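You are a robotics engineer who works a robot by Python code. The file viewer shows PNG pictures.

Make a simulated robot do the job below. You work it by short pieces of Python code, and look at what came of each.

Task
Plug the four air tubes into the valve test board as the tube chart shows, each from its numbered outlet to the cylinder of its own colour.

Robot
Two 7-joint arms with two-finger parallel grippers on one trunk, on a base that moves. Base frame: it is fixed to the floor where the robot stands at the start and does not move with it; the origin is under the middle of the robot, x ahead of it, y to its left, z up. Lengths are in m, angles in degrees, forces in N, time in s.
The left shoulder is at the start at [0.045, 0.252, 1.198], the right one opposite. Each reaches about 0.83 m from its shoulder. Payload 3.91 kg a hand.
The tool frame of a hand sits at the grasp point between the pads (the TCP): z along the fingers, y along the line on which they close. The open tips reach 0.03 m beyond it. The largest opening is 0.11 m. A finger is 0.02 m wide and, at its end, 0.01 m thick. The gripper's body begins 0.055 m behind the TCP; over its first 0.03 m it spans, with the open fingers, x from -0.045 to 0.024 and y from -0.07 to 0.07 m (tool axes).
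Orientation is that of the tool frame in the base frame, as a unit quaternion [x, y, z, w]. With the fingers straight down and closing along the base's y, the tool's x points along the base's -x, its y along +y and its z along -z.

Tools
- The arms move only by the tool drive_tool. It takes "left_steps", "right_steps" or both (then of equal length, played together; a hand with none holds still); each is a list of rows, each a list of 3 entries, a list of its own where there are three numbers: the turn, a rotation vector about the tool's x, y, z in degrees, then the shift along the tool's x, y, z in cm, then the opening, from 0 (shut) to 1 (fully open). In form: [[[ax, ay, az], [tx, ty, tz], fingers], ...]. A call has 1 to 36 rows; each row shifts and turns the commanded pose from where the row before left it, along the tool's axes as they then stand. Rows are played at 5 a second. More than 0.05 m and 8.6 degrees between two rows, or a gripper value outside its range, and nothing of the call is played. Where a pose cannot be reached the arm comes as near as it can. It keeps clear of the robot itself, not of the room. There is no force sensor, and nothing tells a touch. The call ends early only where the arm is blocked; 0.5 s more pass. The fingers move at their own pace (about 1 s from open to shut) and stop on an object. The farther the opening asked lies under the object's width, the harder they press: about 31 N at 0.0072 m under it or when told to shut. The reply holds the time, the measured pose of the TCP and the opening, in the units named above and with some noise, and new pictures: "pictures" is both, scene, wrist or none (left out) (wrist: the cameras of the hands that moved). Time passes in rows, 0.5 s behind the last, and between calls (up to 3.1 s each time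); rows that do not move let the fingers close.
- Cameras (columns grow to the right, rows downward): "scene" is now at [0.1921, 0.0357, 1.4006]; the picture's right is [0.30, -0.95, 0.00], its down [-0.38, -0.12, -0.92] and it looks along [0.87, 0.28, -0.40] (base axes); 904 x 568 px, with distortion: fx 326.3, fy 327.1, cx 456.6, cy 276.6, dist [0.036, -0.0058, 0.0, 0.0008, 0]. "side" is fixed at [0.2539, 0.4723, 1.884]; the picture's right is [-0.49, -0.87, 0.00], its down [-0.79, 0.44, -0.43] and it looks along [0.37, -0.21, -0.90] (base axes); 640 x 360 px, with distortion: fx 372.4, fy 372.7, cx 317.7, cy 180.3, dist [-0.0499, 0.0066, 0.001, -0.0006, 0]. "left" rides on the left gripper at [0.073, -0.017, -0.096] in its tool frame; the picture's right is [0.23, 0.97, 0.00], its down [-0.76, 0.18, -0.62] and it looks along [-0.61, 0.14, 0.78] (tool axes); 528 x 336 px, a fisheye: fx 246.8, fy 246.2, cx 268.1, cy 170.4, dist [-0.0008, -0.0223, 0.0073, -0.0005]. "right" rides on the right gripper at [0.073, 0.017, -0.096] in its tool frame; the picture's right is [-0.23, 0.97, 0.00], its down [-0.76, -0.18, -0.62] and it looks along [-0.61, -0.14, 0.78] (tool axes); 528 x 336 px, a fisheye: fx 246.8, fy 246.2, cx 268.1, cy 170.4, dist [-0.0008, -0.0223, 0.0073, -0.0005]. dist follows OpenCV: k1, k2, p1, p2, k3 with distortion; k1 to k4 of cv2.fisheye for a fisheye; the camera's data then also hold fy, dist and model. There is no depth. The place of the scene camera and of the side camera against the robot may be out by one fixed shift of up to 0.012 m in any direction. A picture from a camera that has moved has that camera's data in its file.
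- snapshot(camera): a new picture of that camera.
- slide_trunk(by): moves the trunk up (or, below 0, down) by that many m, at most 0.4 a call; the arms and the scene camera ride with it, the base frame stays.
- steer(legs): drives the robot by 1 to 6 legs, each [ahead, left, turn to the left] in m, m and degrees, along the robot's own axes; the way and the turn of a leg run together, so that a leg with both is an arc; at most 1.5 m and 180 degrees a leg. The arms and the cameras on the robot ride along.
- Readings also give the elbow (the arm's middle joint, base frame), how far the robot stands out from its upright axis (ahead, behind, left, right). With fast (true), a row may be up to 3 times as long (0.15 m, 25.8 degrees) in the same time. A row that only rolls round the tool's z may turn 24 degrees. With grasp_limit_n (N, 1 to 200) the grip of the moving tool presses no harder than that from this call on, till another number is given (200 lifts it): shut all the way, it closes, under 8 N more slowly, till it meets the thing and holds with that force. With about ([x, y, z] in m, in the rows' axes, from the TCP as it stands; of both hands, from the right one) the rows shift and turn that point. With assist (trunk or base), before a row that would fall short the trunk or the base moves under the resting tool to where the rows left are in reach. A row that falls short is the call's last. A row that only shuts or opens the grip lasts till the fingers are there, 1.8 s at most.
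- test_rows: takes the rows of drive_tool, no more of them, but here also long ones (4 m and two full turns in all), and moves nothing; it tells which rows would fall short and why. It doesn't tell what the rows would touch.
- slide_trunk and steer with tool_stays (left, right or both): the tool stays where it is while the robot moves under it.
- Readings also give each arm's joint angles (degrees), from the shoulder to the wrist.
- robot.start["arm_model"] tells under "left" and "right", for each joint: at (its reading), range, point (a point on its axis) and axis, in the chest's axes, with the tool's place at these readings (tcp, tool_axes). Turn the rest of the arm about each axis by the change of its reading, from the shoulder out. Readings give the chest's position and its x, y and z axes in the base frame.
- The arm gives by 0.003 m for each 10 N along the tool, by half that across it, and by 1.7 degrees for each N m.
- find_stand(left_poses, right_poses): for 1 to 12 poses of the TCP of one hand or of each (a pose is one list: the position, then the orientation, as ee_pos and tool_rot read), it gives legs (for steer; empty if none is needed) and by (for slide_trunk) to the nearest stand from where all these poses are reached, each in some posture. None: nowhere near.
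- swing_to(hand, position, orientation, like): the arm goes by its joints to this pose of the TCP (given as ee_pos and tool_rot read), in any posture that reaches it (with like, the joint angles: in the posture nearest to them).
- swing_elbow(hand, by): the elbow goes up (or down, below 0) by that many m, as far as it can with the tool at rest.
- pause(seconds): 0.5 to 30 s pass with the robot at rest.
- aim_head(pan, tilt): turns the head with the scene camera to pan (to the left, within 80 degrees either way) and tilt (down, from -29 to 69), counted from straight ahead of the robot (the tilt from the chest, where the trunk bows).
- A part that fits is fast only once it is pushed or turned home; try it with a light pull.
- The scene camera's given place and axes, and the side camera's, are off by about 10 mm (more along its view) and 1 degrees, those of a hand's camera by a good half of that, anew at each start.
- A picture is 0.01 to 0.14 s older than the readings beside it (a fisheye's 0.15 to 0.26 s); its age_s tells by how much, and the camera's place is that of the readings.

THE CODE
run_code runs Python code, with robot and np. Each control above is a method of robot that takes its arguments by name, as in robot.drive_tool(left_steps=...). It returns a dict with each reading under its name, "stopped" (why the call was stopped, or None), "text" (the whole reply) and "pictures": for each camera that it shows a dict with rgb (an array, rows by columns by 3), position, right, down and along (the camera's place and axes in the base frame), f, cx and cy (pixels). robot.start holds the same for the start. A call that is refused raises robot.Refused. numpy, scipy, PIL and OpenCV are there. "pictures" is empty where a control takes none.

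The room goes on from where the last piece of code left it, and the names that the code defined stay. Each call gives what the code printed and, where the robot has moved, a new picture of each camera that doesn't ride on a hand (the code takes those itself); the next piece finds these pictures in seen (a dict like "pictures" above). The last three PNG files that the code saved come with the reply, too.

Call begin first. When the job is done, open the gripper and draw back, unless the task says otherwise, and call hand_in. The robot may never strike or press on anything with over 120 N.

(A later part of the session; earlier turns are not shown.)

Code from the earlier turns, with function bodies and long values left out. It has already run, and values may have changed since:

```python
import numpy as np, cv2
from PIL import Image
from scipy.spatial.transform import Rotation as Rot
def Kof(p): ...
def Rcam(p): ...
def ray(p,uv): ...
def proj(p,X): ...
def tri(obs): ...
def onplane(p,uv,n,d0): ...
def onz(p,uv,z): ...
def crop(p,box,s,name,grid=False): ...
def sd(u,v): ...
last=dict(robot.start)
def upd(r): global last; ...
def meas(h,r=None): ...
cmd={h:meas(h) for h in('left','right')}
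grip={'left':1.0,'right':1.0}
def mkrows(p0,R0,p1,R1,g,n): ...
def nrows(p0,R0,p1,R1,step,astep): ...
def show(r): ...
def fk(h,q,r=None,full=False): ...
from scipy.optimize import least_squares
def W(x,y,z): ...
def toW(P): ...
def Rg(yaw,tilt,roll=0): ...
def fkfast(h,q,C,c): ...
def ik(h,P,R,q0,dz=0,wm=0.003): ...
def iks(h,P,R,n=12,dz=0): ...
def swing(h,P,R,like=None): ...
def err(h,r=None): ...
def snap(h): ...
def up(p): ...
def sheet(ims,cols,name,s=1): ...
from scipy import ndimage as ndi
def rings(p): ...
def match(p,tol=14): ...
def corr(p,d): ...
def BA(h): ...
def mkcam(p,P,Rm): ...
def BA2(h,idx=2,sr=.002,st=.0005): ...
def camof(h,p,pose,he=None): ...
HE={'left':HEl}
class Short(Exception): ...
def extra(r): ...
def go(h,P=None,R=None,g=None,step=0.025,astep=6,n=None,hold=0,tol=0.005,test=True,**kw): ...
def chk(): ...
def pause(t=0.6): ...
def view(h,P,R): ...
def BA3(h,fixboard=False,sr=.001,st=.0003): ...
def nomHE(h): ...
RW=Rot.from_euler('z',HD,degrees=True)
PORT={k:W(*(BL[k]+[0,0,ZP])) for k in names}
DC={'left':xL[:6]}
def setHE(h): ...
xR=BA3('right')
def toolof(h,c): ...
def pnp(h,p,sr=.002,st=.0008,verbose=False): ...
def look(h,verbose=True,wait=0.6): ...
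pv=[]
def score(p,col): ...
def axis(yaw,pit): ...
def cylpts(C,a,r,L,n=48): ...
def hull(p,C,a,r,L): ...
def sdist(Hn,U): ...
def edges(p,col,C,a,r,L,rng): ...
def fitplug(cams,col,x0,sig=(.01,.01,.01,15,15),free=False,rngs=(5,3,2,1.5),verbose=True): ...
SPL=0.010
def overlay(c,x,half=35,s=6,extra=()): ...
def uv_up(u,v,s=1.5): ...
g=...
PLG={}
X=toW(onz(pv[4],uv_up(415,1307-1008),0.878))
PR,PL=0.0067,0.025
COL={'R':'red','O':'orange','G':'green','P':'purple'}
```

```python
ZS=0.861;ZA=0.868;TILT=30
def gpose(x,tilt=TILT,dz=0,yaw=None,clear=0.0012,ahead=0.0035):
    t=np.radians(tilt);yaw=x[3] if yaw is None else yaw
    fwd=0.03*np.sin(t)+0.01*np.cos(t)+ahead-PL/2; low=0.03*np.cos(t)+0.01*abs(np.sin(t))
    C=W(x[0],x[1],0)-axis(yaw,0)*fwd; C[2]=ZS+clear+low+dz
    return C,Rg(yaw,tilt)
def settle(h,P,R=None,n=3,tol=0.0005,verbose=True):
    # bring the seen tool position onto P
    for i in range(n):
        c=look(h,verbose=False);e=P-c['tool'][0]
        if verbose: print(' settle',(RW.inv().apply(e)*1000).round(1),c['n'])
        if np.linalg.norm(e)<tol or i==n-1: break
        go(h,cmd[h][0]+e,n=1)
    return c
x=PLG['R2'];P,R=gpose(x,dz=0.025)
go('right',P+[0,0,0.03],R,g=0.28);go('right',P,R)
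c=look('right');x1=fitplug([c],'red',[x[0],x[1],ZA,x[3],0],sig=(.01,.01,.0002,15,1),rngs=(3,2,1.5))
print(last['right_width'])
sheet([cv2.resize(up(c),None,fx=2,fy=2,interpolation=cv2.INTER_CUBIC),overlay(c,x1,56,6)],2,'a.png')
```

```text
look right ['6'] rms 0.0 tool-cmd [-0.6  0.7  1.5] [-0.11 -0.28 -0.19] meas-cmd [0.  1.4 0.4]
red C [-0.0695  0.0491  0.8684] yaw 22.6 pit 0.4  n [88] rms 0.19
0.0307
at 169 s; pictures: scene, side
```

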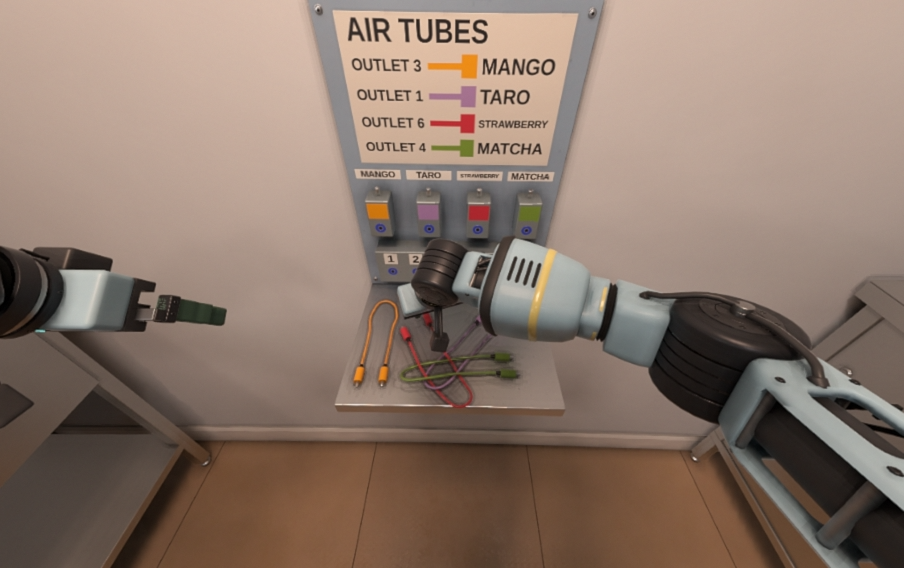

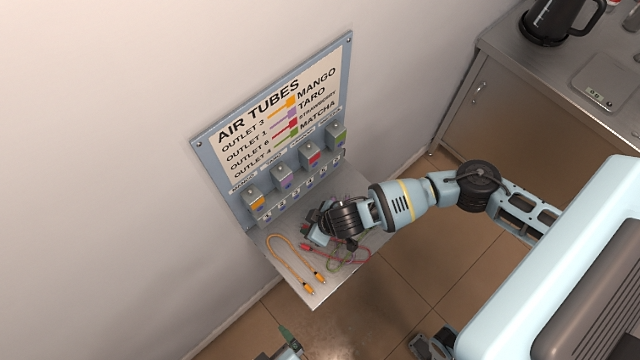

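```python
def fingers(c,w,box=None,s=5):
    P,R=c['tool'];x0,y0,x1_,y1=box or (180,60,380,220)
    im=cv2.resize(c['rgb'][y0:y1,x0:x1_],None,fx=s,fy=s,interpolation=cv2.INTER_CUBIC);im=np.clip(255*(im/255.)**0.6,0,255).astype(np.uint8)
    tp=lambda U:np.round(((np.array(U).reshape(-1,2)-[x0,y0]+0.5)*s-0.5)).astype(np.int32)
    for sg in(-1,1):
        for yy in(w/2,w/2+0.01):
            Q=np.array([[.01,sg*yy,-0.0],[.01,sg*yy,.03],[-.01,sg*yy,.03],[-.01,sg*yy,-0.0]])
            cv2.polylines(im,[tp(proj(c,P+R.apply(Q)))],False,(255,255,0) if yy==w/2 else (0,255,255),1)
    return np.ascontiguousarray(im[::-1,::-1])
Image.fromarray(fingers(c,last['right_width'])).save('b.png')
```

```text
at 169 s; pictures: b.png
```

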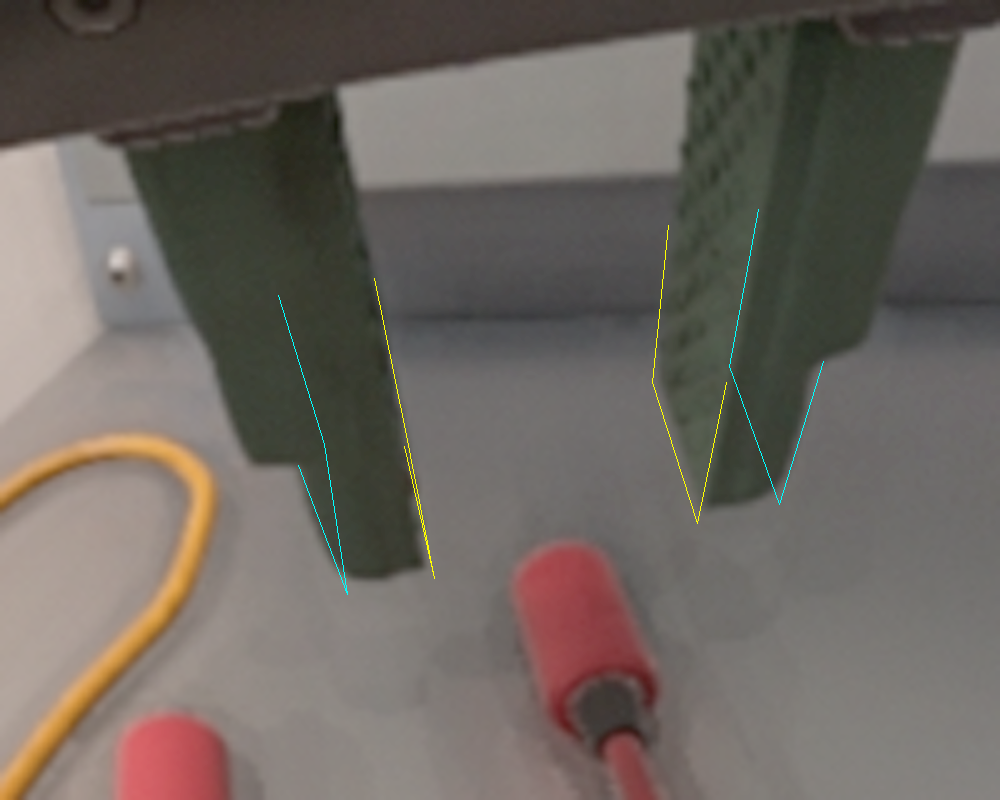

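View /workdir/runs/start0/a.png

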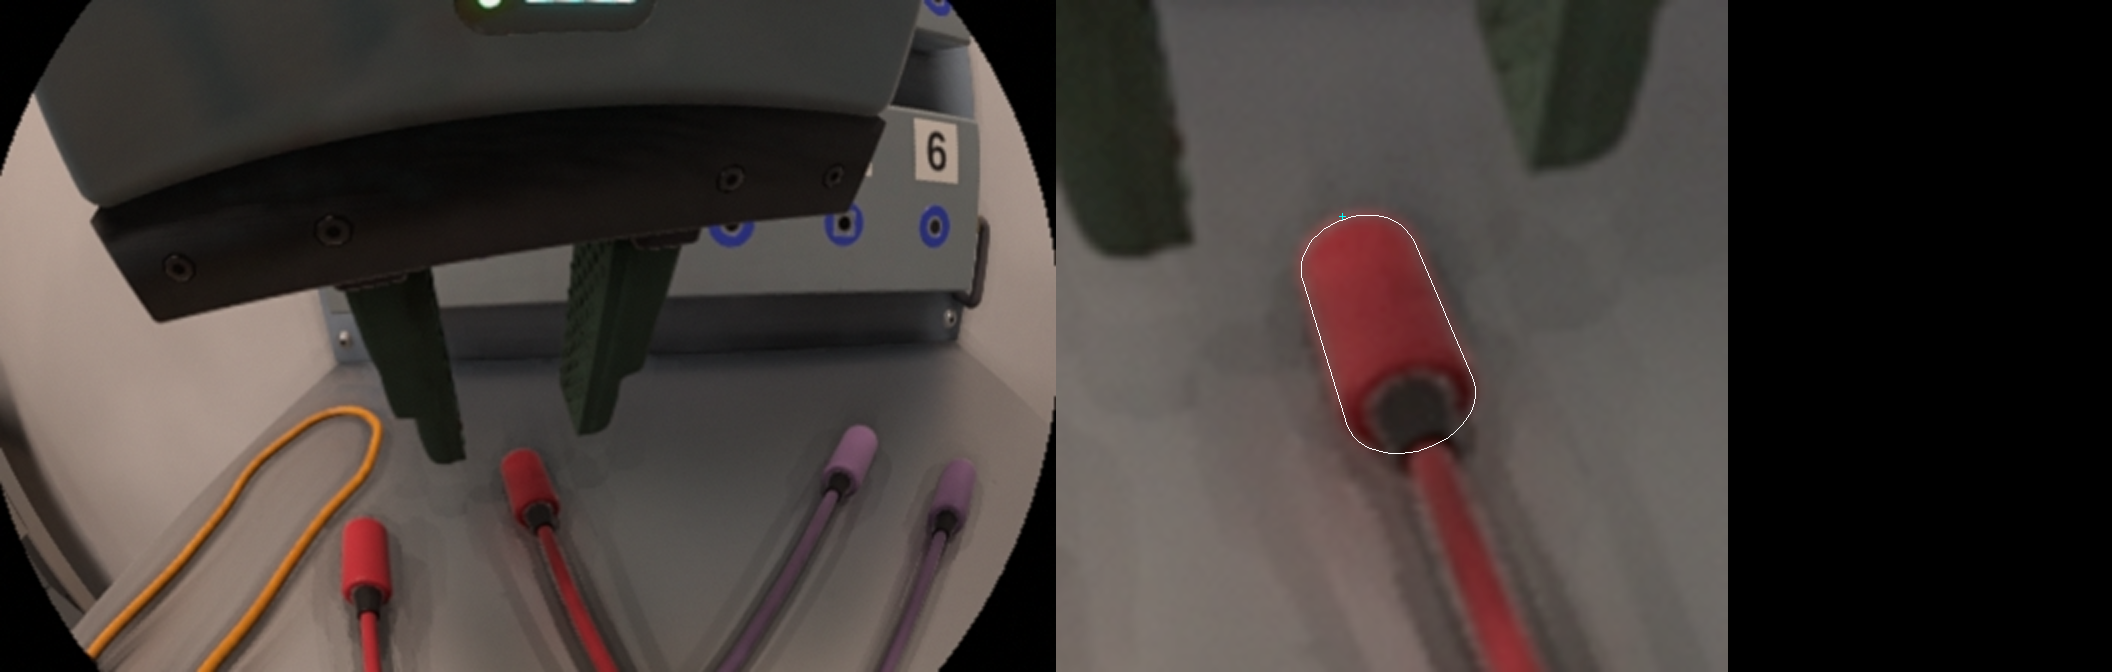

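```python
P,R=gpose(x1,clear=0.001)
off=cmd['right'][0]-c['tool'][0]
go('right',P+off+[0,0,0.003],R,step=0.01)
c=settle('right',P)
x2=fitplug([c],'red',[x1[0],x1[1],ZA,x1[3],0],sig=(.01,.01,.0002,15,1),rngs=(3,2,1.5))
print(toW(c['tool'][0]),toW(meas('right')[0]),toW(P))
Image.fromarray(fingers(c,last['right_width'])).save('b.png')
```

```text
settle [ 0.9  1.6 -1.6] 1
 settle [-1.2  0.  -0.8] 1
 settle [ 0.6 -0.4  0.2] 1
red C [-0.0713  0.0486  0.869 ] yaw 22.6 pit 0.2  n [88] rms 0.19
[-0.0837  0.0438  0.8928] [-0.0837  0.0455  0.8908] [-0.0831  0.0434  0.893 ]
at 173 s; pictures: scene, side, b.png
```

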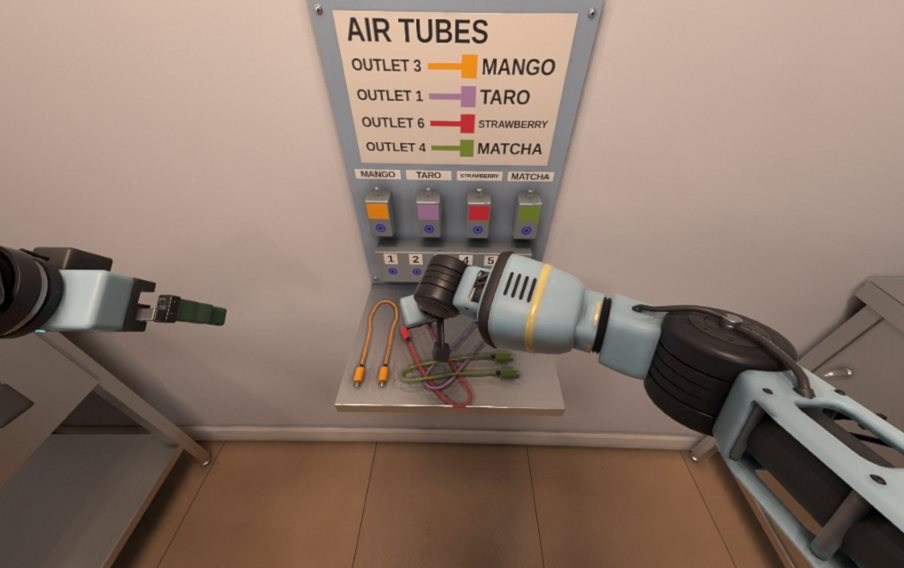

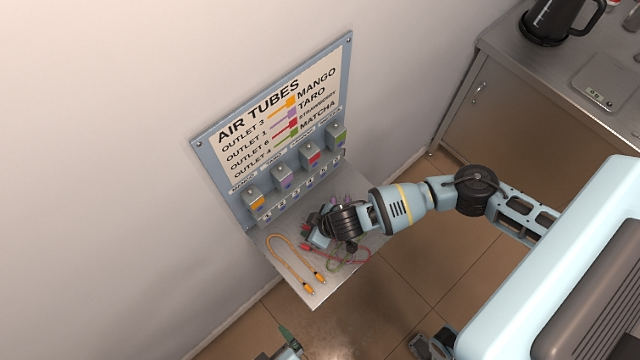

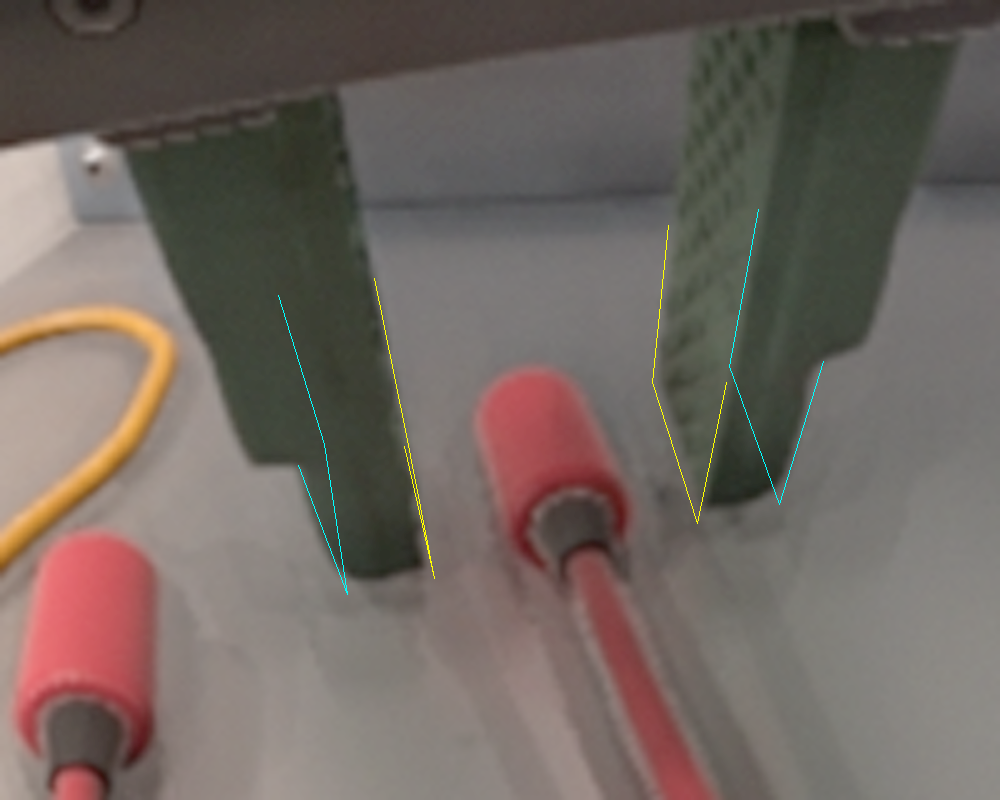

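```python
def setgrip(h,g,**kw):
    grip[h]=g;r=upd(robot.drive_tool(**{h+'_steps':[[[0,0,0],[0,0,0],float(g)]]},**kw));x=extra(r)
    print(h,'width',r[h+'_width'],x if x else '');return r
setgrip('right',0.0)
c1=look('right');x3=fitplug([c1],'red',x2,sig=(.01,.01,.0005,15,3),rngs=(3,2,1.5))
go('right',cmd['right'][0]+[0,0,0.04],step=0.01)
c2=look('right');x4=fitplug([c2],'red',x3+[0,0,0.04,0,0],sig=(.01,.01,.002,15,5),rngs=(3,2,1.5));print(last['right_width'])
sheet([overlay(c1,x3,40,6),overlay(c2,x4,40,6)],2,'b.png');sheet([up(c2)],1,'a.png',2)
```

```text
right width 0.0126 
look right ['6'] rms 0.01 tool-cmd [-0.9 -0.5  0.8] [-0.26 -0.31 -0.24] meas-cmd [-0.8  1.1 -1.2]
red C [-0.0717  0.0486  0.8692] yaw 21.7 pit -0.9  n [76] rms 0.44
look right ['green', '6', '5', '4'] rms 0.05 tool-cmd [-0.8  0.7  0.8] [-0.14 -0.34 -0.28] meas-cmd [ 0.4 -1.5 -0.1]
red C [-0.0718  0.0496  0.909 ] yaw 20.6 pit -0.3  n [76] rms 0.56
0.0127
at 178 s; pictures: scene, side, b.png, a.png
```

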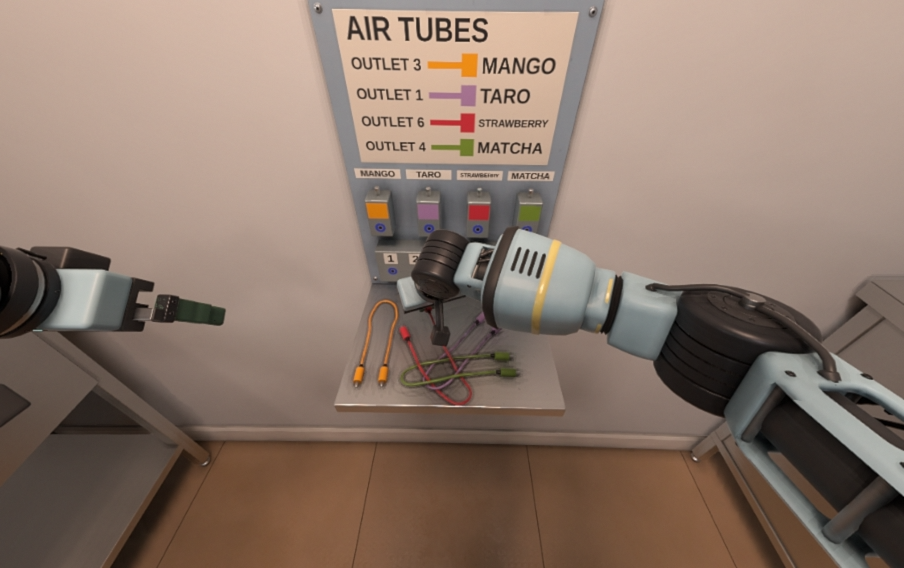

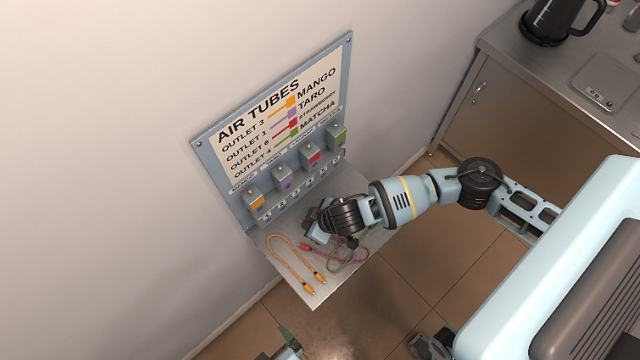

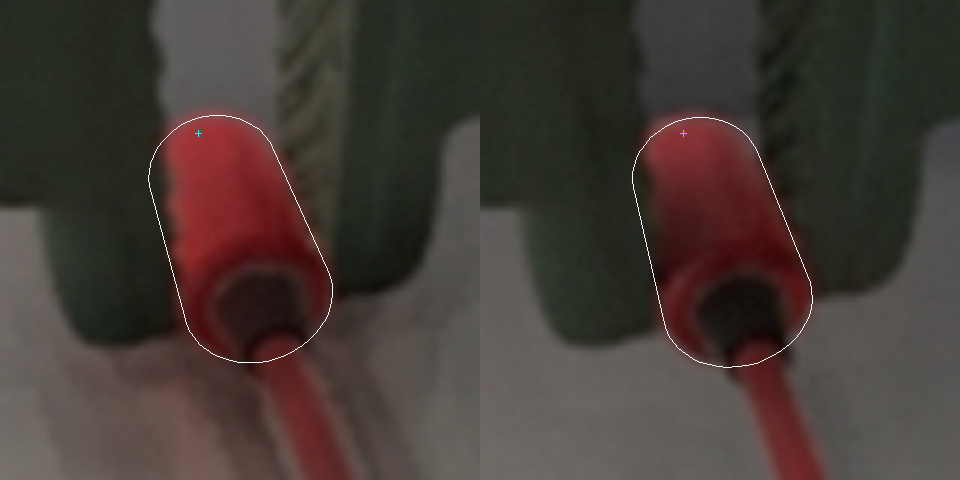

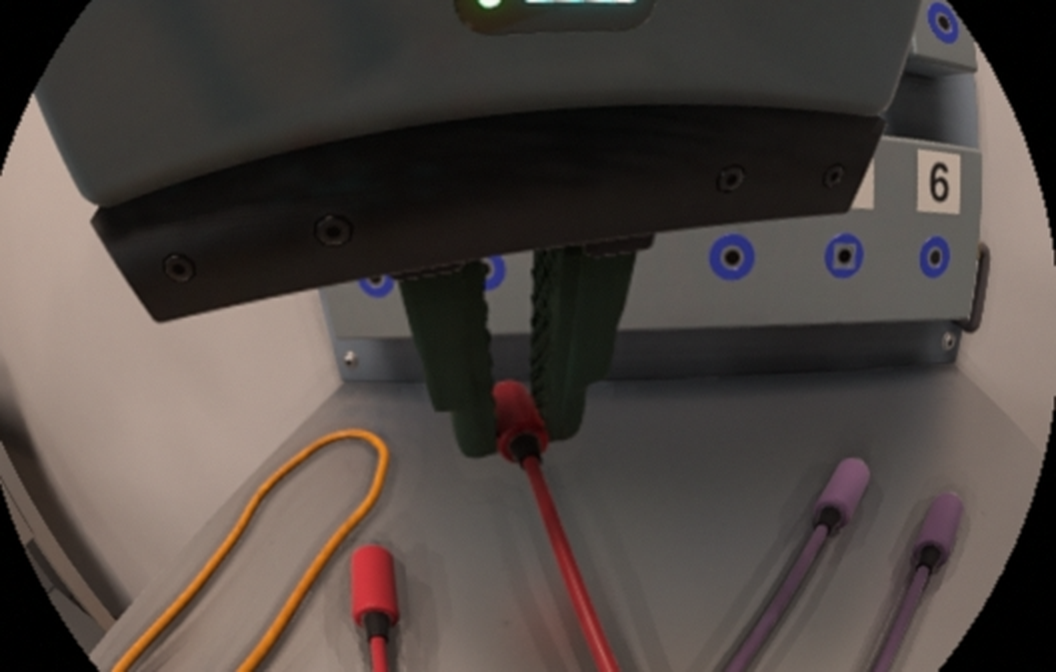

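```python
P=W(-0.20,0.32,1.06);R=Rg(-60,40)
for o in iks('left',P,R,16): print(np.round(o[0]),round(o[2]),'elbow',toW(o[3][3]))
for P_,R_ in [(W(-0.10,0.05,0.96),Rg(-65,45)),(W(-0.10,0.25,0.96),Rg(-65,45)),(W(-0.17,-0.08,0.893),Rg(-93,30)),(W(-0.2,0.14,0.893),Rg(-180,0)),(W(-0.03,0.135,1.066),Rg(0,30))]:
    q,e,mg,pts=ik('left',P_,R_,[100,30,-85,100,70,-70,10]);print(q.round(),round(e,3),round(mg),toW(pts[3]))
```

```text
[ 77.  73. -49. 108. 104. -67. -31.] 36 elbow [-0.5354  0.5546  1.1466]
[-13. 121.  17. 108. -32.  35. 120.] 26 elbow [-0.5257  0.525   1.3297]
[ 99.  76. -76. 108. -70.  60. 146.] 26 elbow [-0.5385  0.5593  1.1828]
[147. -13. 133. 108.  88.  83.  38.] 10 elbow [-0.3693  0.1939  1.378 ]
[ 146.  -13.  132.  108.  -92.  -84. -142.] 10 elbow [-0.3677  0.1906  1.3746]
[  -9.  144.   -5.  108. -157.  -33. -105.] 3 elbow [-0.4878  0.4409  1.4145]
[ 81.  30. -63.  88.  77. -56. -19.] 0.0 53 [-0.3763  0.3859  1.0586]
[ 72.  48. -48.  84.  95. -64. -45.] 0.0 51 [-0.4458  0.4762  1.0639]
[ 87.  10. -78.  73.  83. -65. -36.] 0.0 33 [-0.3374  0.2708  1.0692]
[ 101.   33.  -96.   97.   81.  -80. -115.] 0.0 35 [-0.355   0.4     1.1437]
[111.  26. -85.  79.  66. -77.  55.] 0.0 38 [-0.3329  0.3616  1.2035]
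at 178 s; pictures: none, as the robot has not moved
```

```python
P=W(-0.27,0.38,1.10);R=Rg(-50,35)
q,e,mg,pts=ik('left',P,R,[77,73,-49,108,104,-67,-31]);print(q,e,mg)
r=swing('left',P,R,q); show(r); print(err('left'),extra(r),err('right'))
go('left',W(-0.15,0.27,1.0),Rg(-75,35))
cl=look('left');sheet([up(cl)],1,'a.png',2)
```

```text
[ 64.2814  91.4389 -33.9728 118.129  109.7414 -66.225  -24.6445] 9.10921094772228e-05 25.870997279196885
stopped: None
left [0.2945, 0.6235, 1.1001] [0.306, 0.904, -0.097, 0.284] w 0.1098 q [95.9, 90.6, -66.2, 118.1, 108.7, -66.7, -24.2] el [-0.0947, 0.738, 1.2054]
right [0.5508, 0.3355, 0.9308] [-0.292, 0.92, 0.078, 0.248] w 0.0126 q [95.7, 5.7, -87.9, 71.9, 54.1, -65.6, 49.8] el [0.3873, -0.014, 1.1201]
(array([0.2, 0.6, 0.1]), array([ 0.01,  0.13, -0.03])) [] (array([ 0.3, -0.8, -1.2]), array([-0.01, -0.17, -0.03]))
look left ['2', '1'] rms 0.07 tool-cmd [-1.8  0.9 -0.3] [-0.14 -0.17  0.06] meas-cmd [-1.9 -0.9 -0.2]
at 188 s; pictures: scene, side, a.png
```

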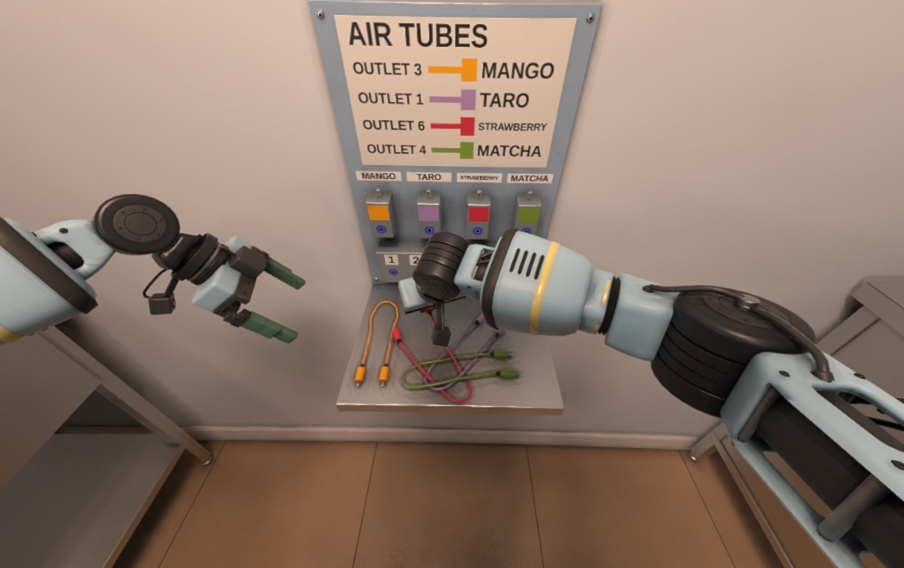

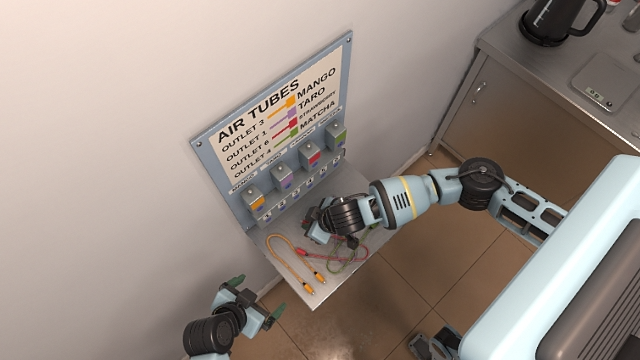

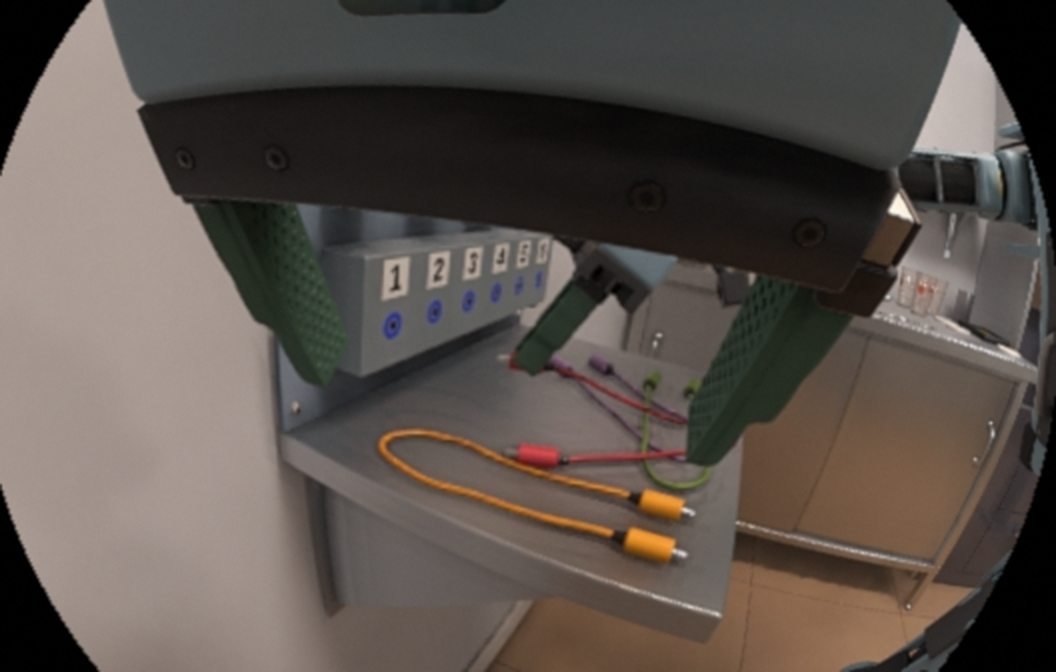

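```python
inhand={}
def setin(h,c,x):
    P,R=c['tool'];inhand[h]=(R.inv().apply(W(*x[:3])-P),R.inv().apply(axis(x[3],x[4])));print('inhand',h,(inhand[h][0]*1000).round(2),inhand[h][1].round(3))
def plugof(h,pose):
    P,R=pose;C=toW(P+R.apply(inhand[h][0]));a=RW.inv().apply(R.apply(inhand[h][1]))
    return np.r_[C,np.degrees(np.arctan2(a[1],a[0])),np.degrees(np.arcsin(a[2]))]
def toolfor(h,C,yaw=0,pit=0,spin=0):
    Ct,at=inhand[h];a=axis(yaw,pit)
    tl=np.degrees(np.arctan2(at[2],-at[0]))
    R=Rg(yaw,tl+pit);b=R.apply(at);v=np.cross(b,a);R=Rot.from_rotvec(v/(np.linalg.norm(v)+1e-12)*np.arctan2(np.linalg.norm(v),b@a))*R
    R=Rot.from_rotvec(a*np.radians(spin))*R
    return W(*C)-R.apply(Ct),R
x2b=x2.copy();setin('right',c,x2);setin('right',c1,x3);setin('right',c2,x4)
inhand['right']=(np.array([inhand['right'][0][0],0,inhand['right'][0][2]]),np.array([-np.cos(np.radians(30)),0,np.sin(np.radians(30))]))
go('right',*toolfor('right',[-0.06,-0.03,0.96],10),step=0.012)
def both(name='a.png',s=1.5,wait=0.6):
    global cl,cr
    cl=look('left',wait=wait);cr=look('right',wait=0);sheet([up(cl),up(cr)],2,name,s)
both()
```

```text
inhand right [ 0.46 -0.17 27.22] [-0.866  0.004  0.5  ]
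inhand right [ 0.71 -0.1  26.88] [-0.856 -0.011  0.516]
inhand right [ 1.03 -0.19 27.  ] [-0.86  -0.03   0.509]
look left ['2', '1'] rms 0.06 tool-cmd [-1.8  0.7 -0.1] [-0.21 -0.17  0.09] meas-cmd [-1.9 -1.2  0. ]
look right ['6', '5', '3', '2', '1'] rms 0.05 tool-cmd [-0.5  1.   1.5] [-0.07 -0.06 -0.19] meas-cmd [ 0.1  0.4 -0.4]
at 191 s; pictures: scene, side, a.png
```

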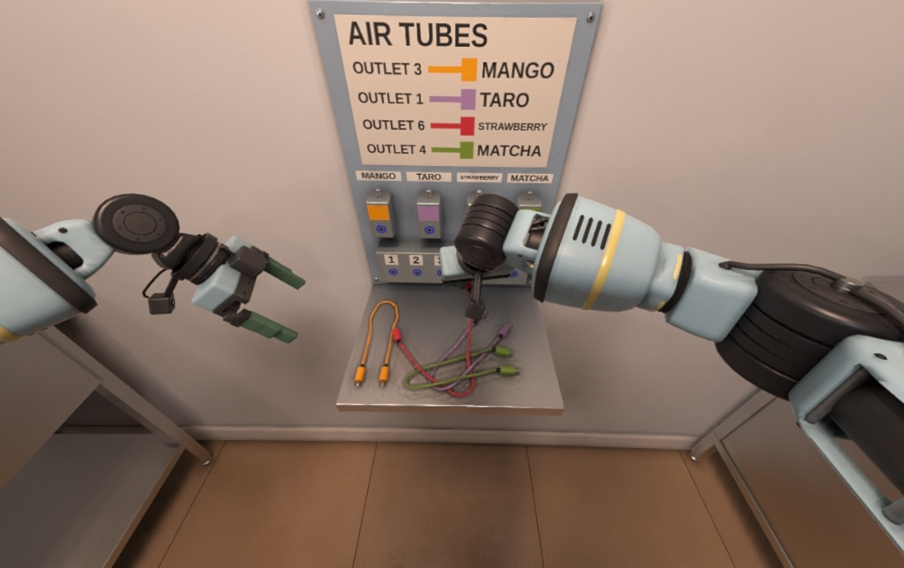

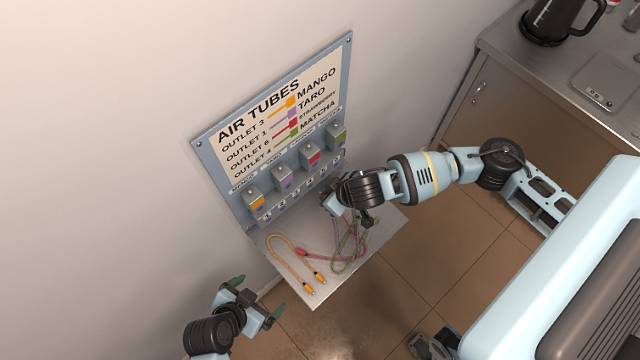

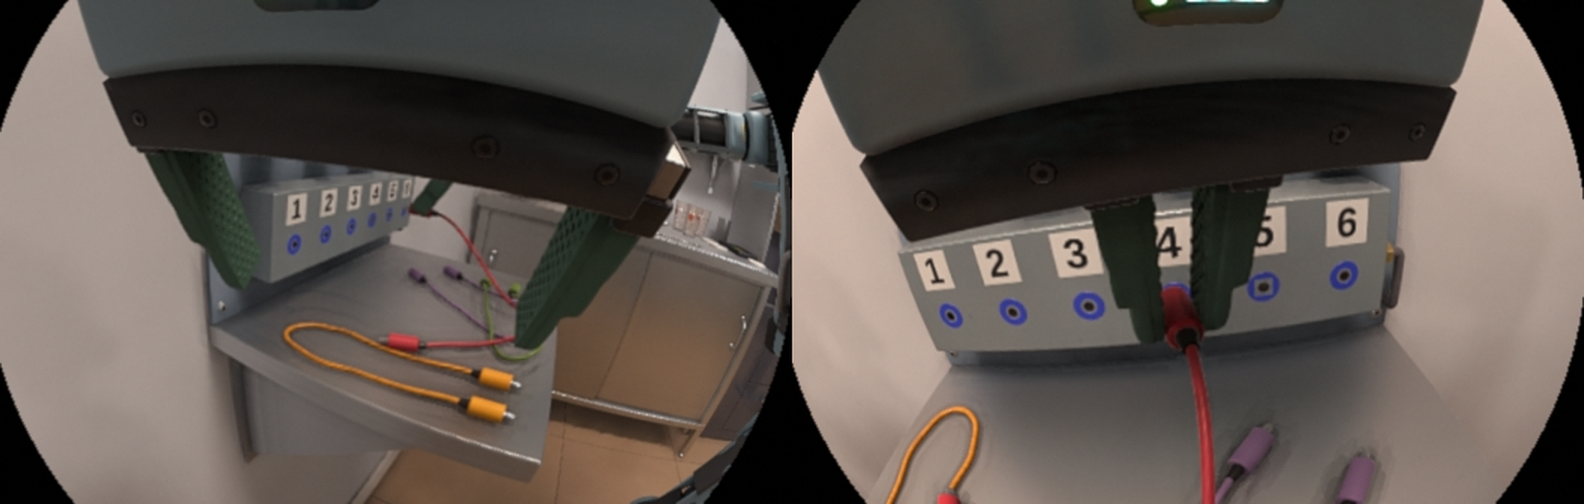

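```python
go('right',*toolfor('right',[-0.04,-0.125,0.945],0),step=0.012)
go('left',W(-0.085,0.03,0.985),Rg(-68,42))
both()
crop(robot.snapshot(camera='side')['pictures']['side'],(240,150,420,320),6,'b.png')
```

```text
look left ['4', '3', '2', '1'] rms 0.06 tool-cmd [ 0.8 -0.  -1.3] [ 0.11 -0.07 -0.06] meas-cmd [ 2.  -0.6 -0.6]
look right ['purple', '5', '4', '3', '2', '1'] rms 0.11 tool-cmd [-0.4  0.6  1.3] [ 0.1  -0.1  -0.23] meas-cmd [0.1 1.  0.7]
at 196 s; pictures: scene, side, a.png, b.png
```

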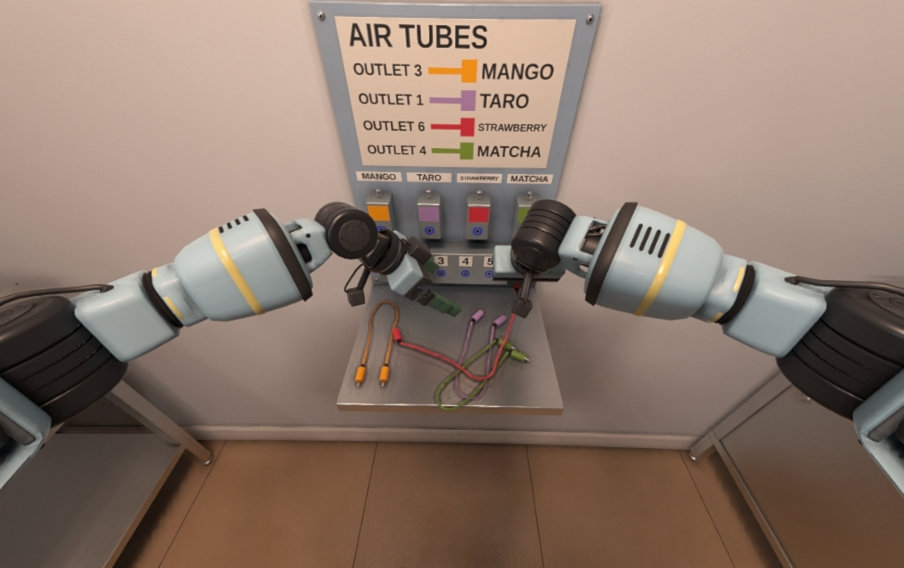

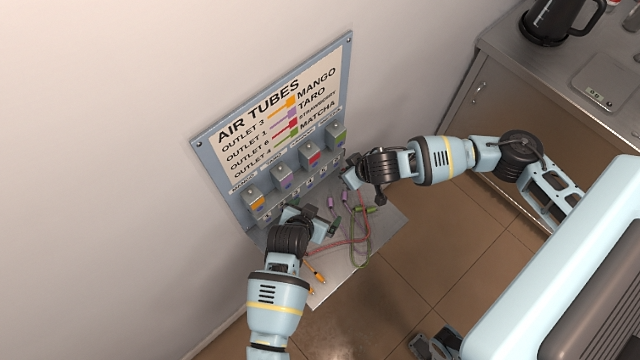

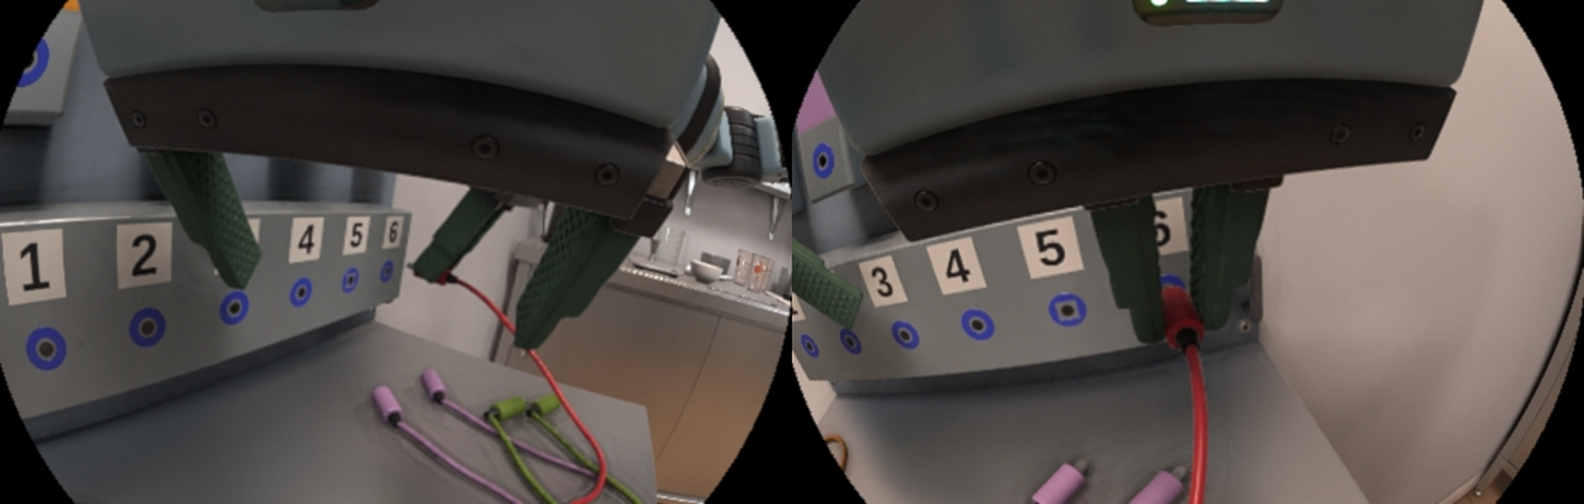

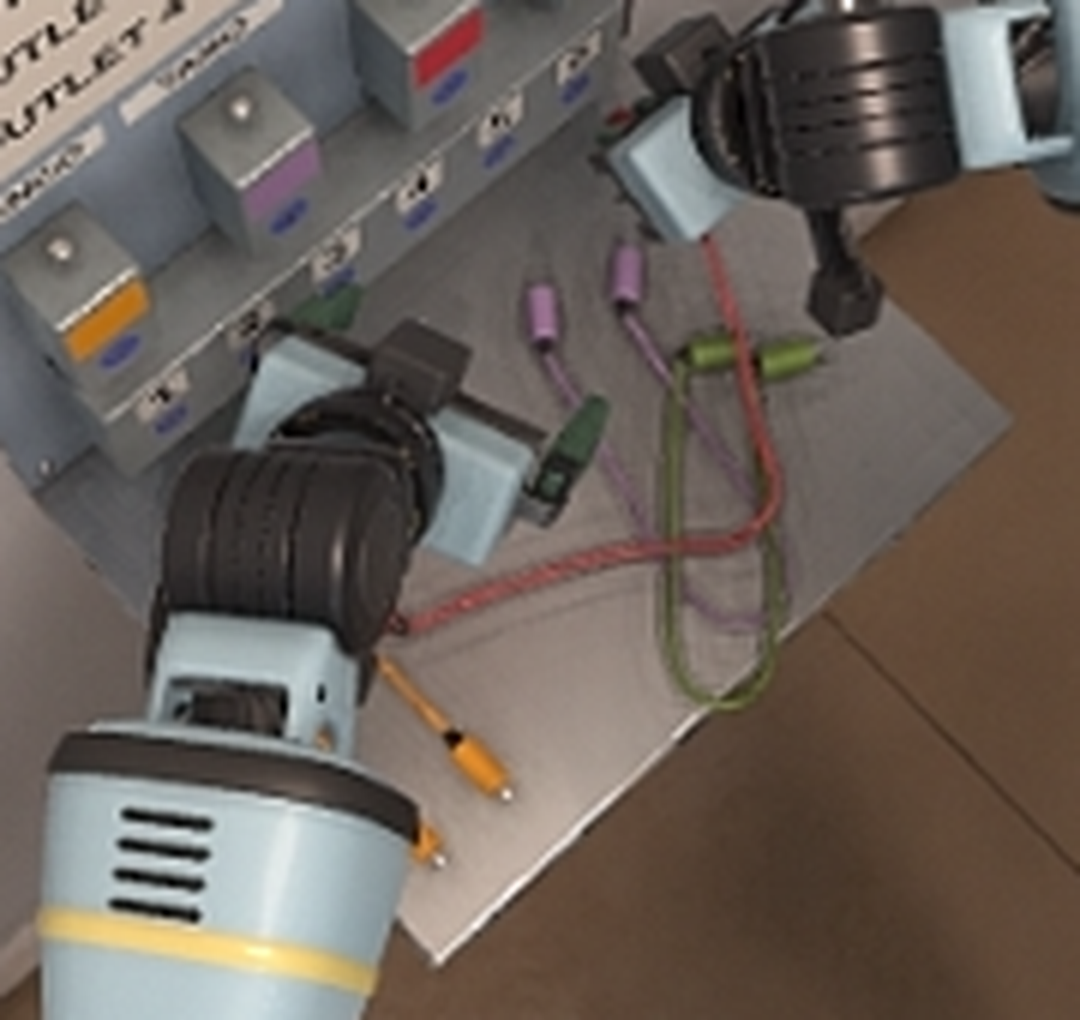

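```python
def portW(k): return toW(PORT[k])
go('right',*toolfor('right',portW('6')+[-0.029,0,0],0),step=0.01)
go('left',W(-0.085,-0.015,0.965),Rg(-68,45))
cl=look('left');cr=look('right',wait=0)
xp=plugof('right',cr['tool']);print(xp,portW('6'))
SPL=0.009
def pair(x,k,cams,name='b.png',half=(22,40)):
    ims=[overlay(c,x,hf,int(round(320/hf)),extra=[PORT[k]]) for c,hf in zip(cams,half)];sheet(ims,2,name)
pair(xp,'6',[cl,cr])
```

```text
look left ['5', '3', '2'] rms 0.06 tool-cmd [ 0.2 -0.  -0.3] [-0.06  0.08 -0.1 ] meas-cmd [ 0.9  0.8 -0.4]
look right ['purple', '5', '4', '2'] rms 0.05 tool-cmd [-0.   1.2  1.5] [ 0.12 -0.07 -0.21] meas-cmd [0.6 0.2 0.5]
[-0.029  -0.1238  0.9378 -0.2101  0.0727] [ 0.     -0.125   0.9363]
at 199 s; pictures: scene, side, b.png
```

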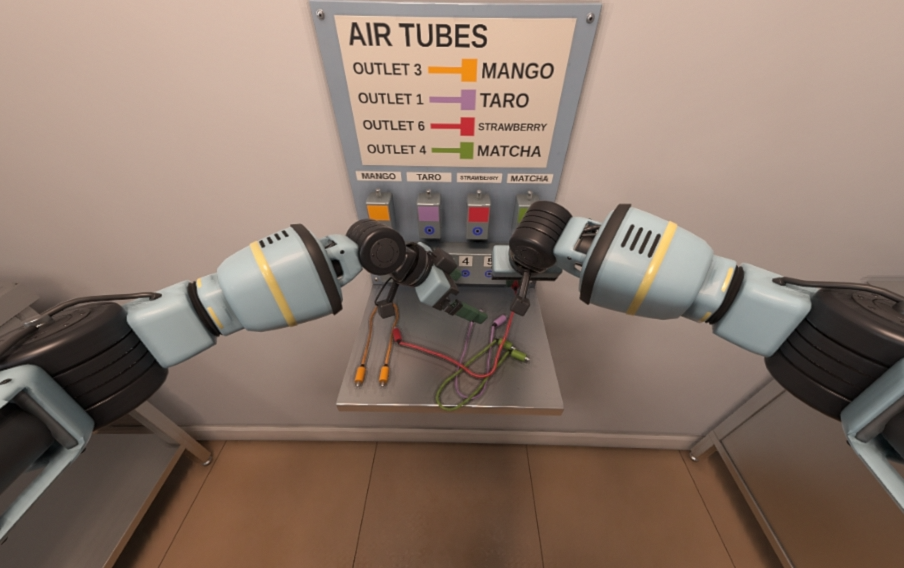

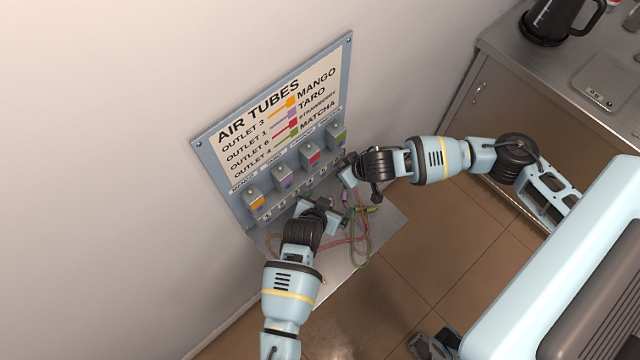

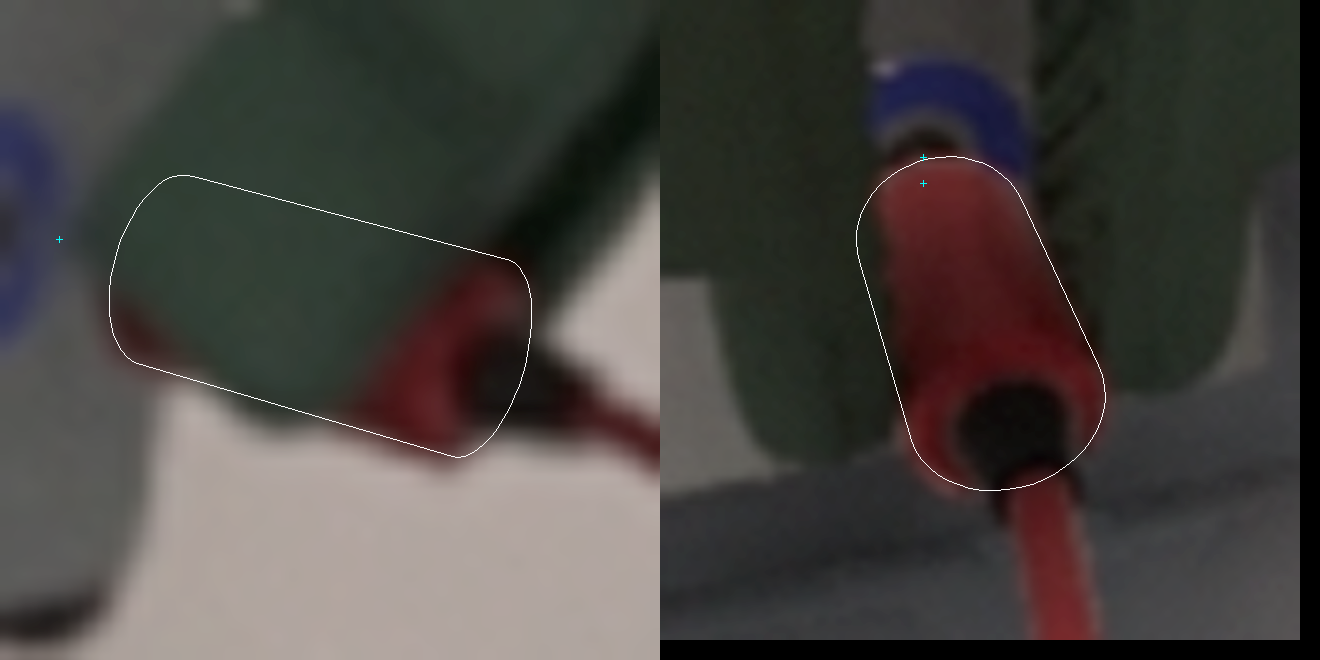

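```python
def tipoff(h,c,k):
    x=plugof(h,c['tool']);t=x[:3]+RW.inv().apply(axis(x[3],x[4]))*(PL/2+SPL)-portW(k);return t,x
def align(h,k,gap,n=4,tol=0.0003):
    for i in range(n):
        c=look(h,verbose=False);t,x=tipoff(h,c,k);e=np.array([-gap,0,0])-t
        print(' align tip',(t*1000).round(2),'yaw,pit',x[3:].round(2),'rings',c['n'])
        if np.linalg.norm(e[1:])<tol and abs(e[0])<0.0012 or i==n-1: break
        go(h,cmd[h][0]+RW.apply(e),n=1)
    return c
def push(h,k,steps,d=0.002,limit=0.005):
    out=[]
    for i in range(steps):
        go(h,cmd[h][0]+RW.apply([d,0,0]),n=1,tol=0.012)
        c=look(h,verbose=False,wait=0.5);t,x=tipoff(h,c,k);tc=plugof(h,cmd[h]);lag=(tc[:3]-x[:3])
        print(' push tip',(t*1000).round(2),'lag',(lag*1000).round(2),'ang',x[3:].round(2),'meas',err(h)[0],'w',last[h+'_width'],c['n']);out.append(c)
        if d>0 and lag[0]>limit: break
    return out
cr=align('right','6',0.003)
cs=push('right','6',5)
cl=look('left',wait=0);cr=cs[-1];pair(plugof('right',cr['tool']),'6',[cl,cr])
```

```text
align tip [-7.55  1.21  1.34] yaw,pit [-0.19  0.04] rings 4
 align tip [-3.08 -0.31 -0.44] yaw,pit [-0.19  0.03] rings 4
 align tip [-3.19 -0.22  0.58] yaw,pit [-0.2 -0. ] rings 4
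 align tip [-3.22 -0.35  0.53] yaw,pit [-0.21  0.  ] rings 4
 push tip [-1.19  0.04  0.04] lag [ 0.51 -0.79 -1.49] ang [-0.18  0.07] meas [ 0.8 -0.3  0.2] w 0.0126 3
 push tip [-0.13  0.02  0.12] lag [ 1.45 -0.78 -1.64] ang [-0.22 -0.12] meas [-0.6  0.6  2. ] w 0.0126 3
 push tip [ 1.72  0.13 -0.1 ] lag [ 1.6  -0.87 -1.46] ang [-0.16 -0.22] meas [-1.5  0.2  1.2] w 0.0126 3
 push tip [2.42 0.01 0.13] lag [ 2.9  -0.79 -1.71] ang [-0.25 -0.3 ] meas [-3.  -0.9  1.2] w 0.0126 3
 push tip [ 3.55  0.11 -0.01] lag [ 3.77 -0.85 -1.63] ang [-0.17 -0.44] meas [-3.5  0.2  0.9] w 0.0126 3
look left ['5', '3', '2'] rms 0.06 tool-cmd [-0.7 -0.2  0.2] [-0.06  0.03 -0.16] meas-cmd [-1.  -0.9  0.8]
at 207 s; pictures: scene, side, b.png
```

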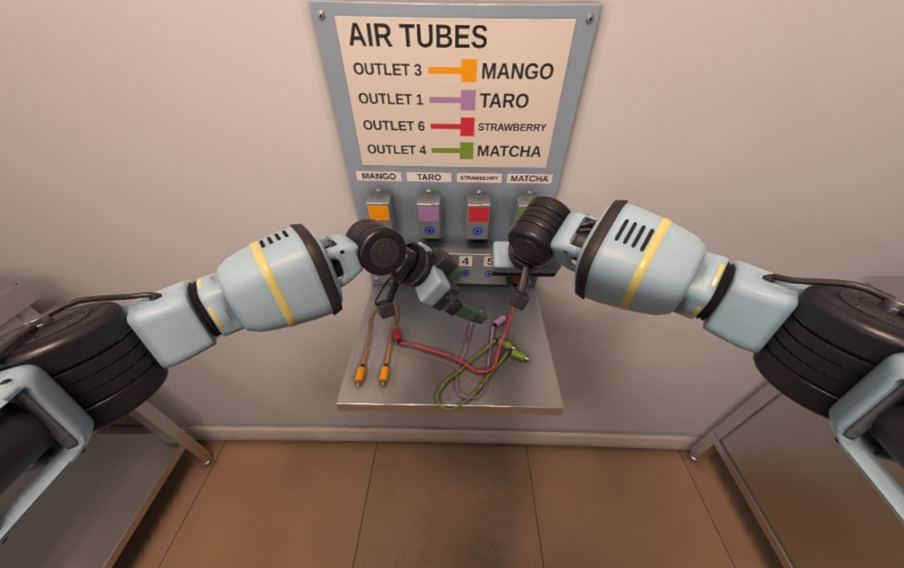

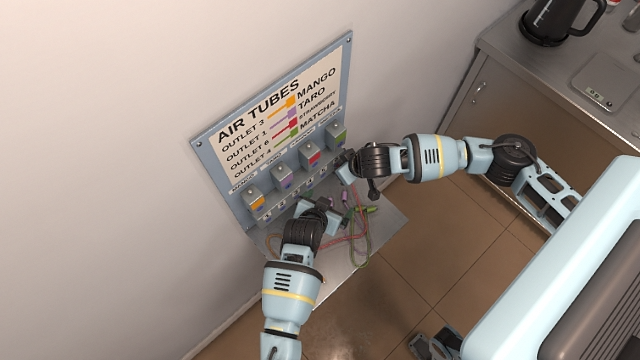

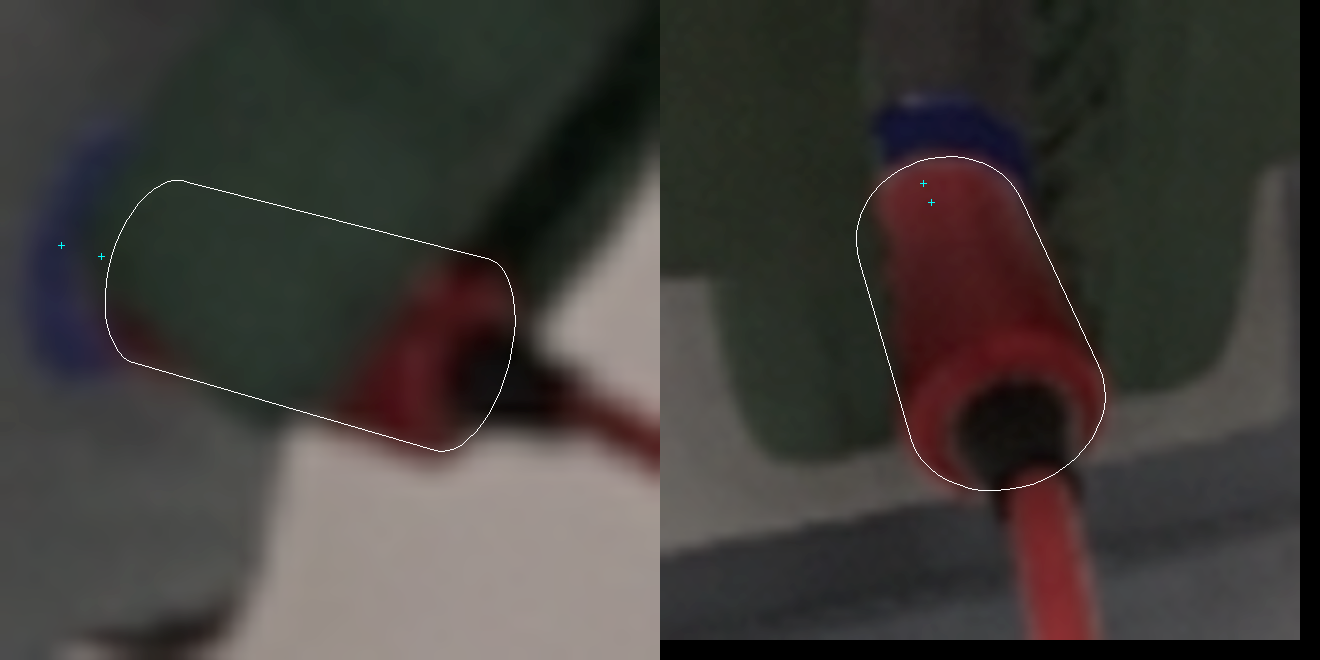

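```python
cs=push('right','6',4,d=0.0015,limit=0.0065)
cl=look('left',wait=0);cr=cs[-1];pair(plugof('right',cr['tool']),'6',[cl,cr])
```

```text
push tip [3.85 0.03 0.04] lag [ 4.97 -0.79 -1.74] ang [-0.21 -0.58] meas [-3.7  0.9  0.9] w 0.0126 3
 push tip [6.5  0.   0.26] lag [ 3.81 -0.78 -1.88] ang [-0.26 -0.38] meas [-3.1 -0.6  1.5] w 0.0126 3
 push tip [7.97 0.08 0.14] lag [ 3.85 -0.85 -1.8 ] ang [-0.22 -0.49] meas [-3.5 -0.7  0.3] w 0.0126 3
 push tip [8.09 0.12 0.09] lag [ 5.22 -0.9  -1.83] ang [-0.27 -0.71] meas [-4.9 -0.6  0.4] w 0.0126 3
look left ['5', '3', '2'] rms 0.06 tool-cmd [-0.9 -0.3  0.1] [-0.04  0.04 -0.14] meas-cmd [-0.2  0.5  0.6]
at 211 s; pictures: scene, side, b.png
```

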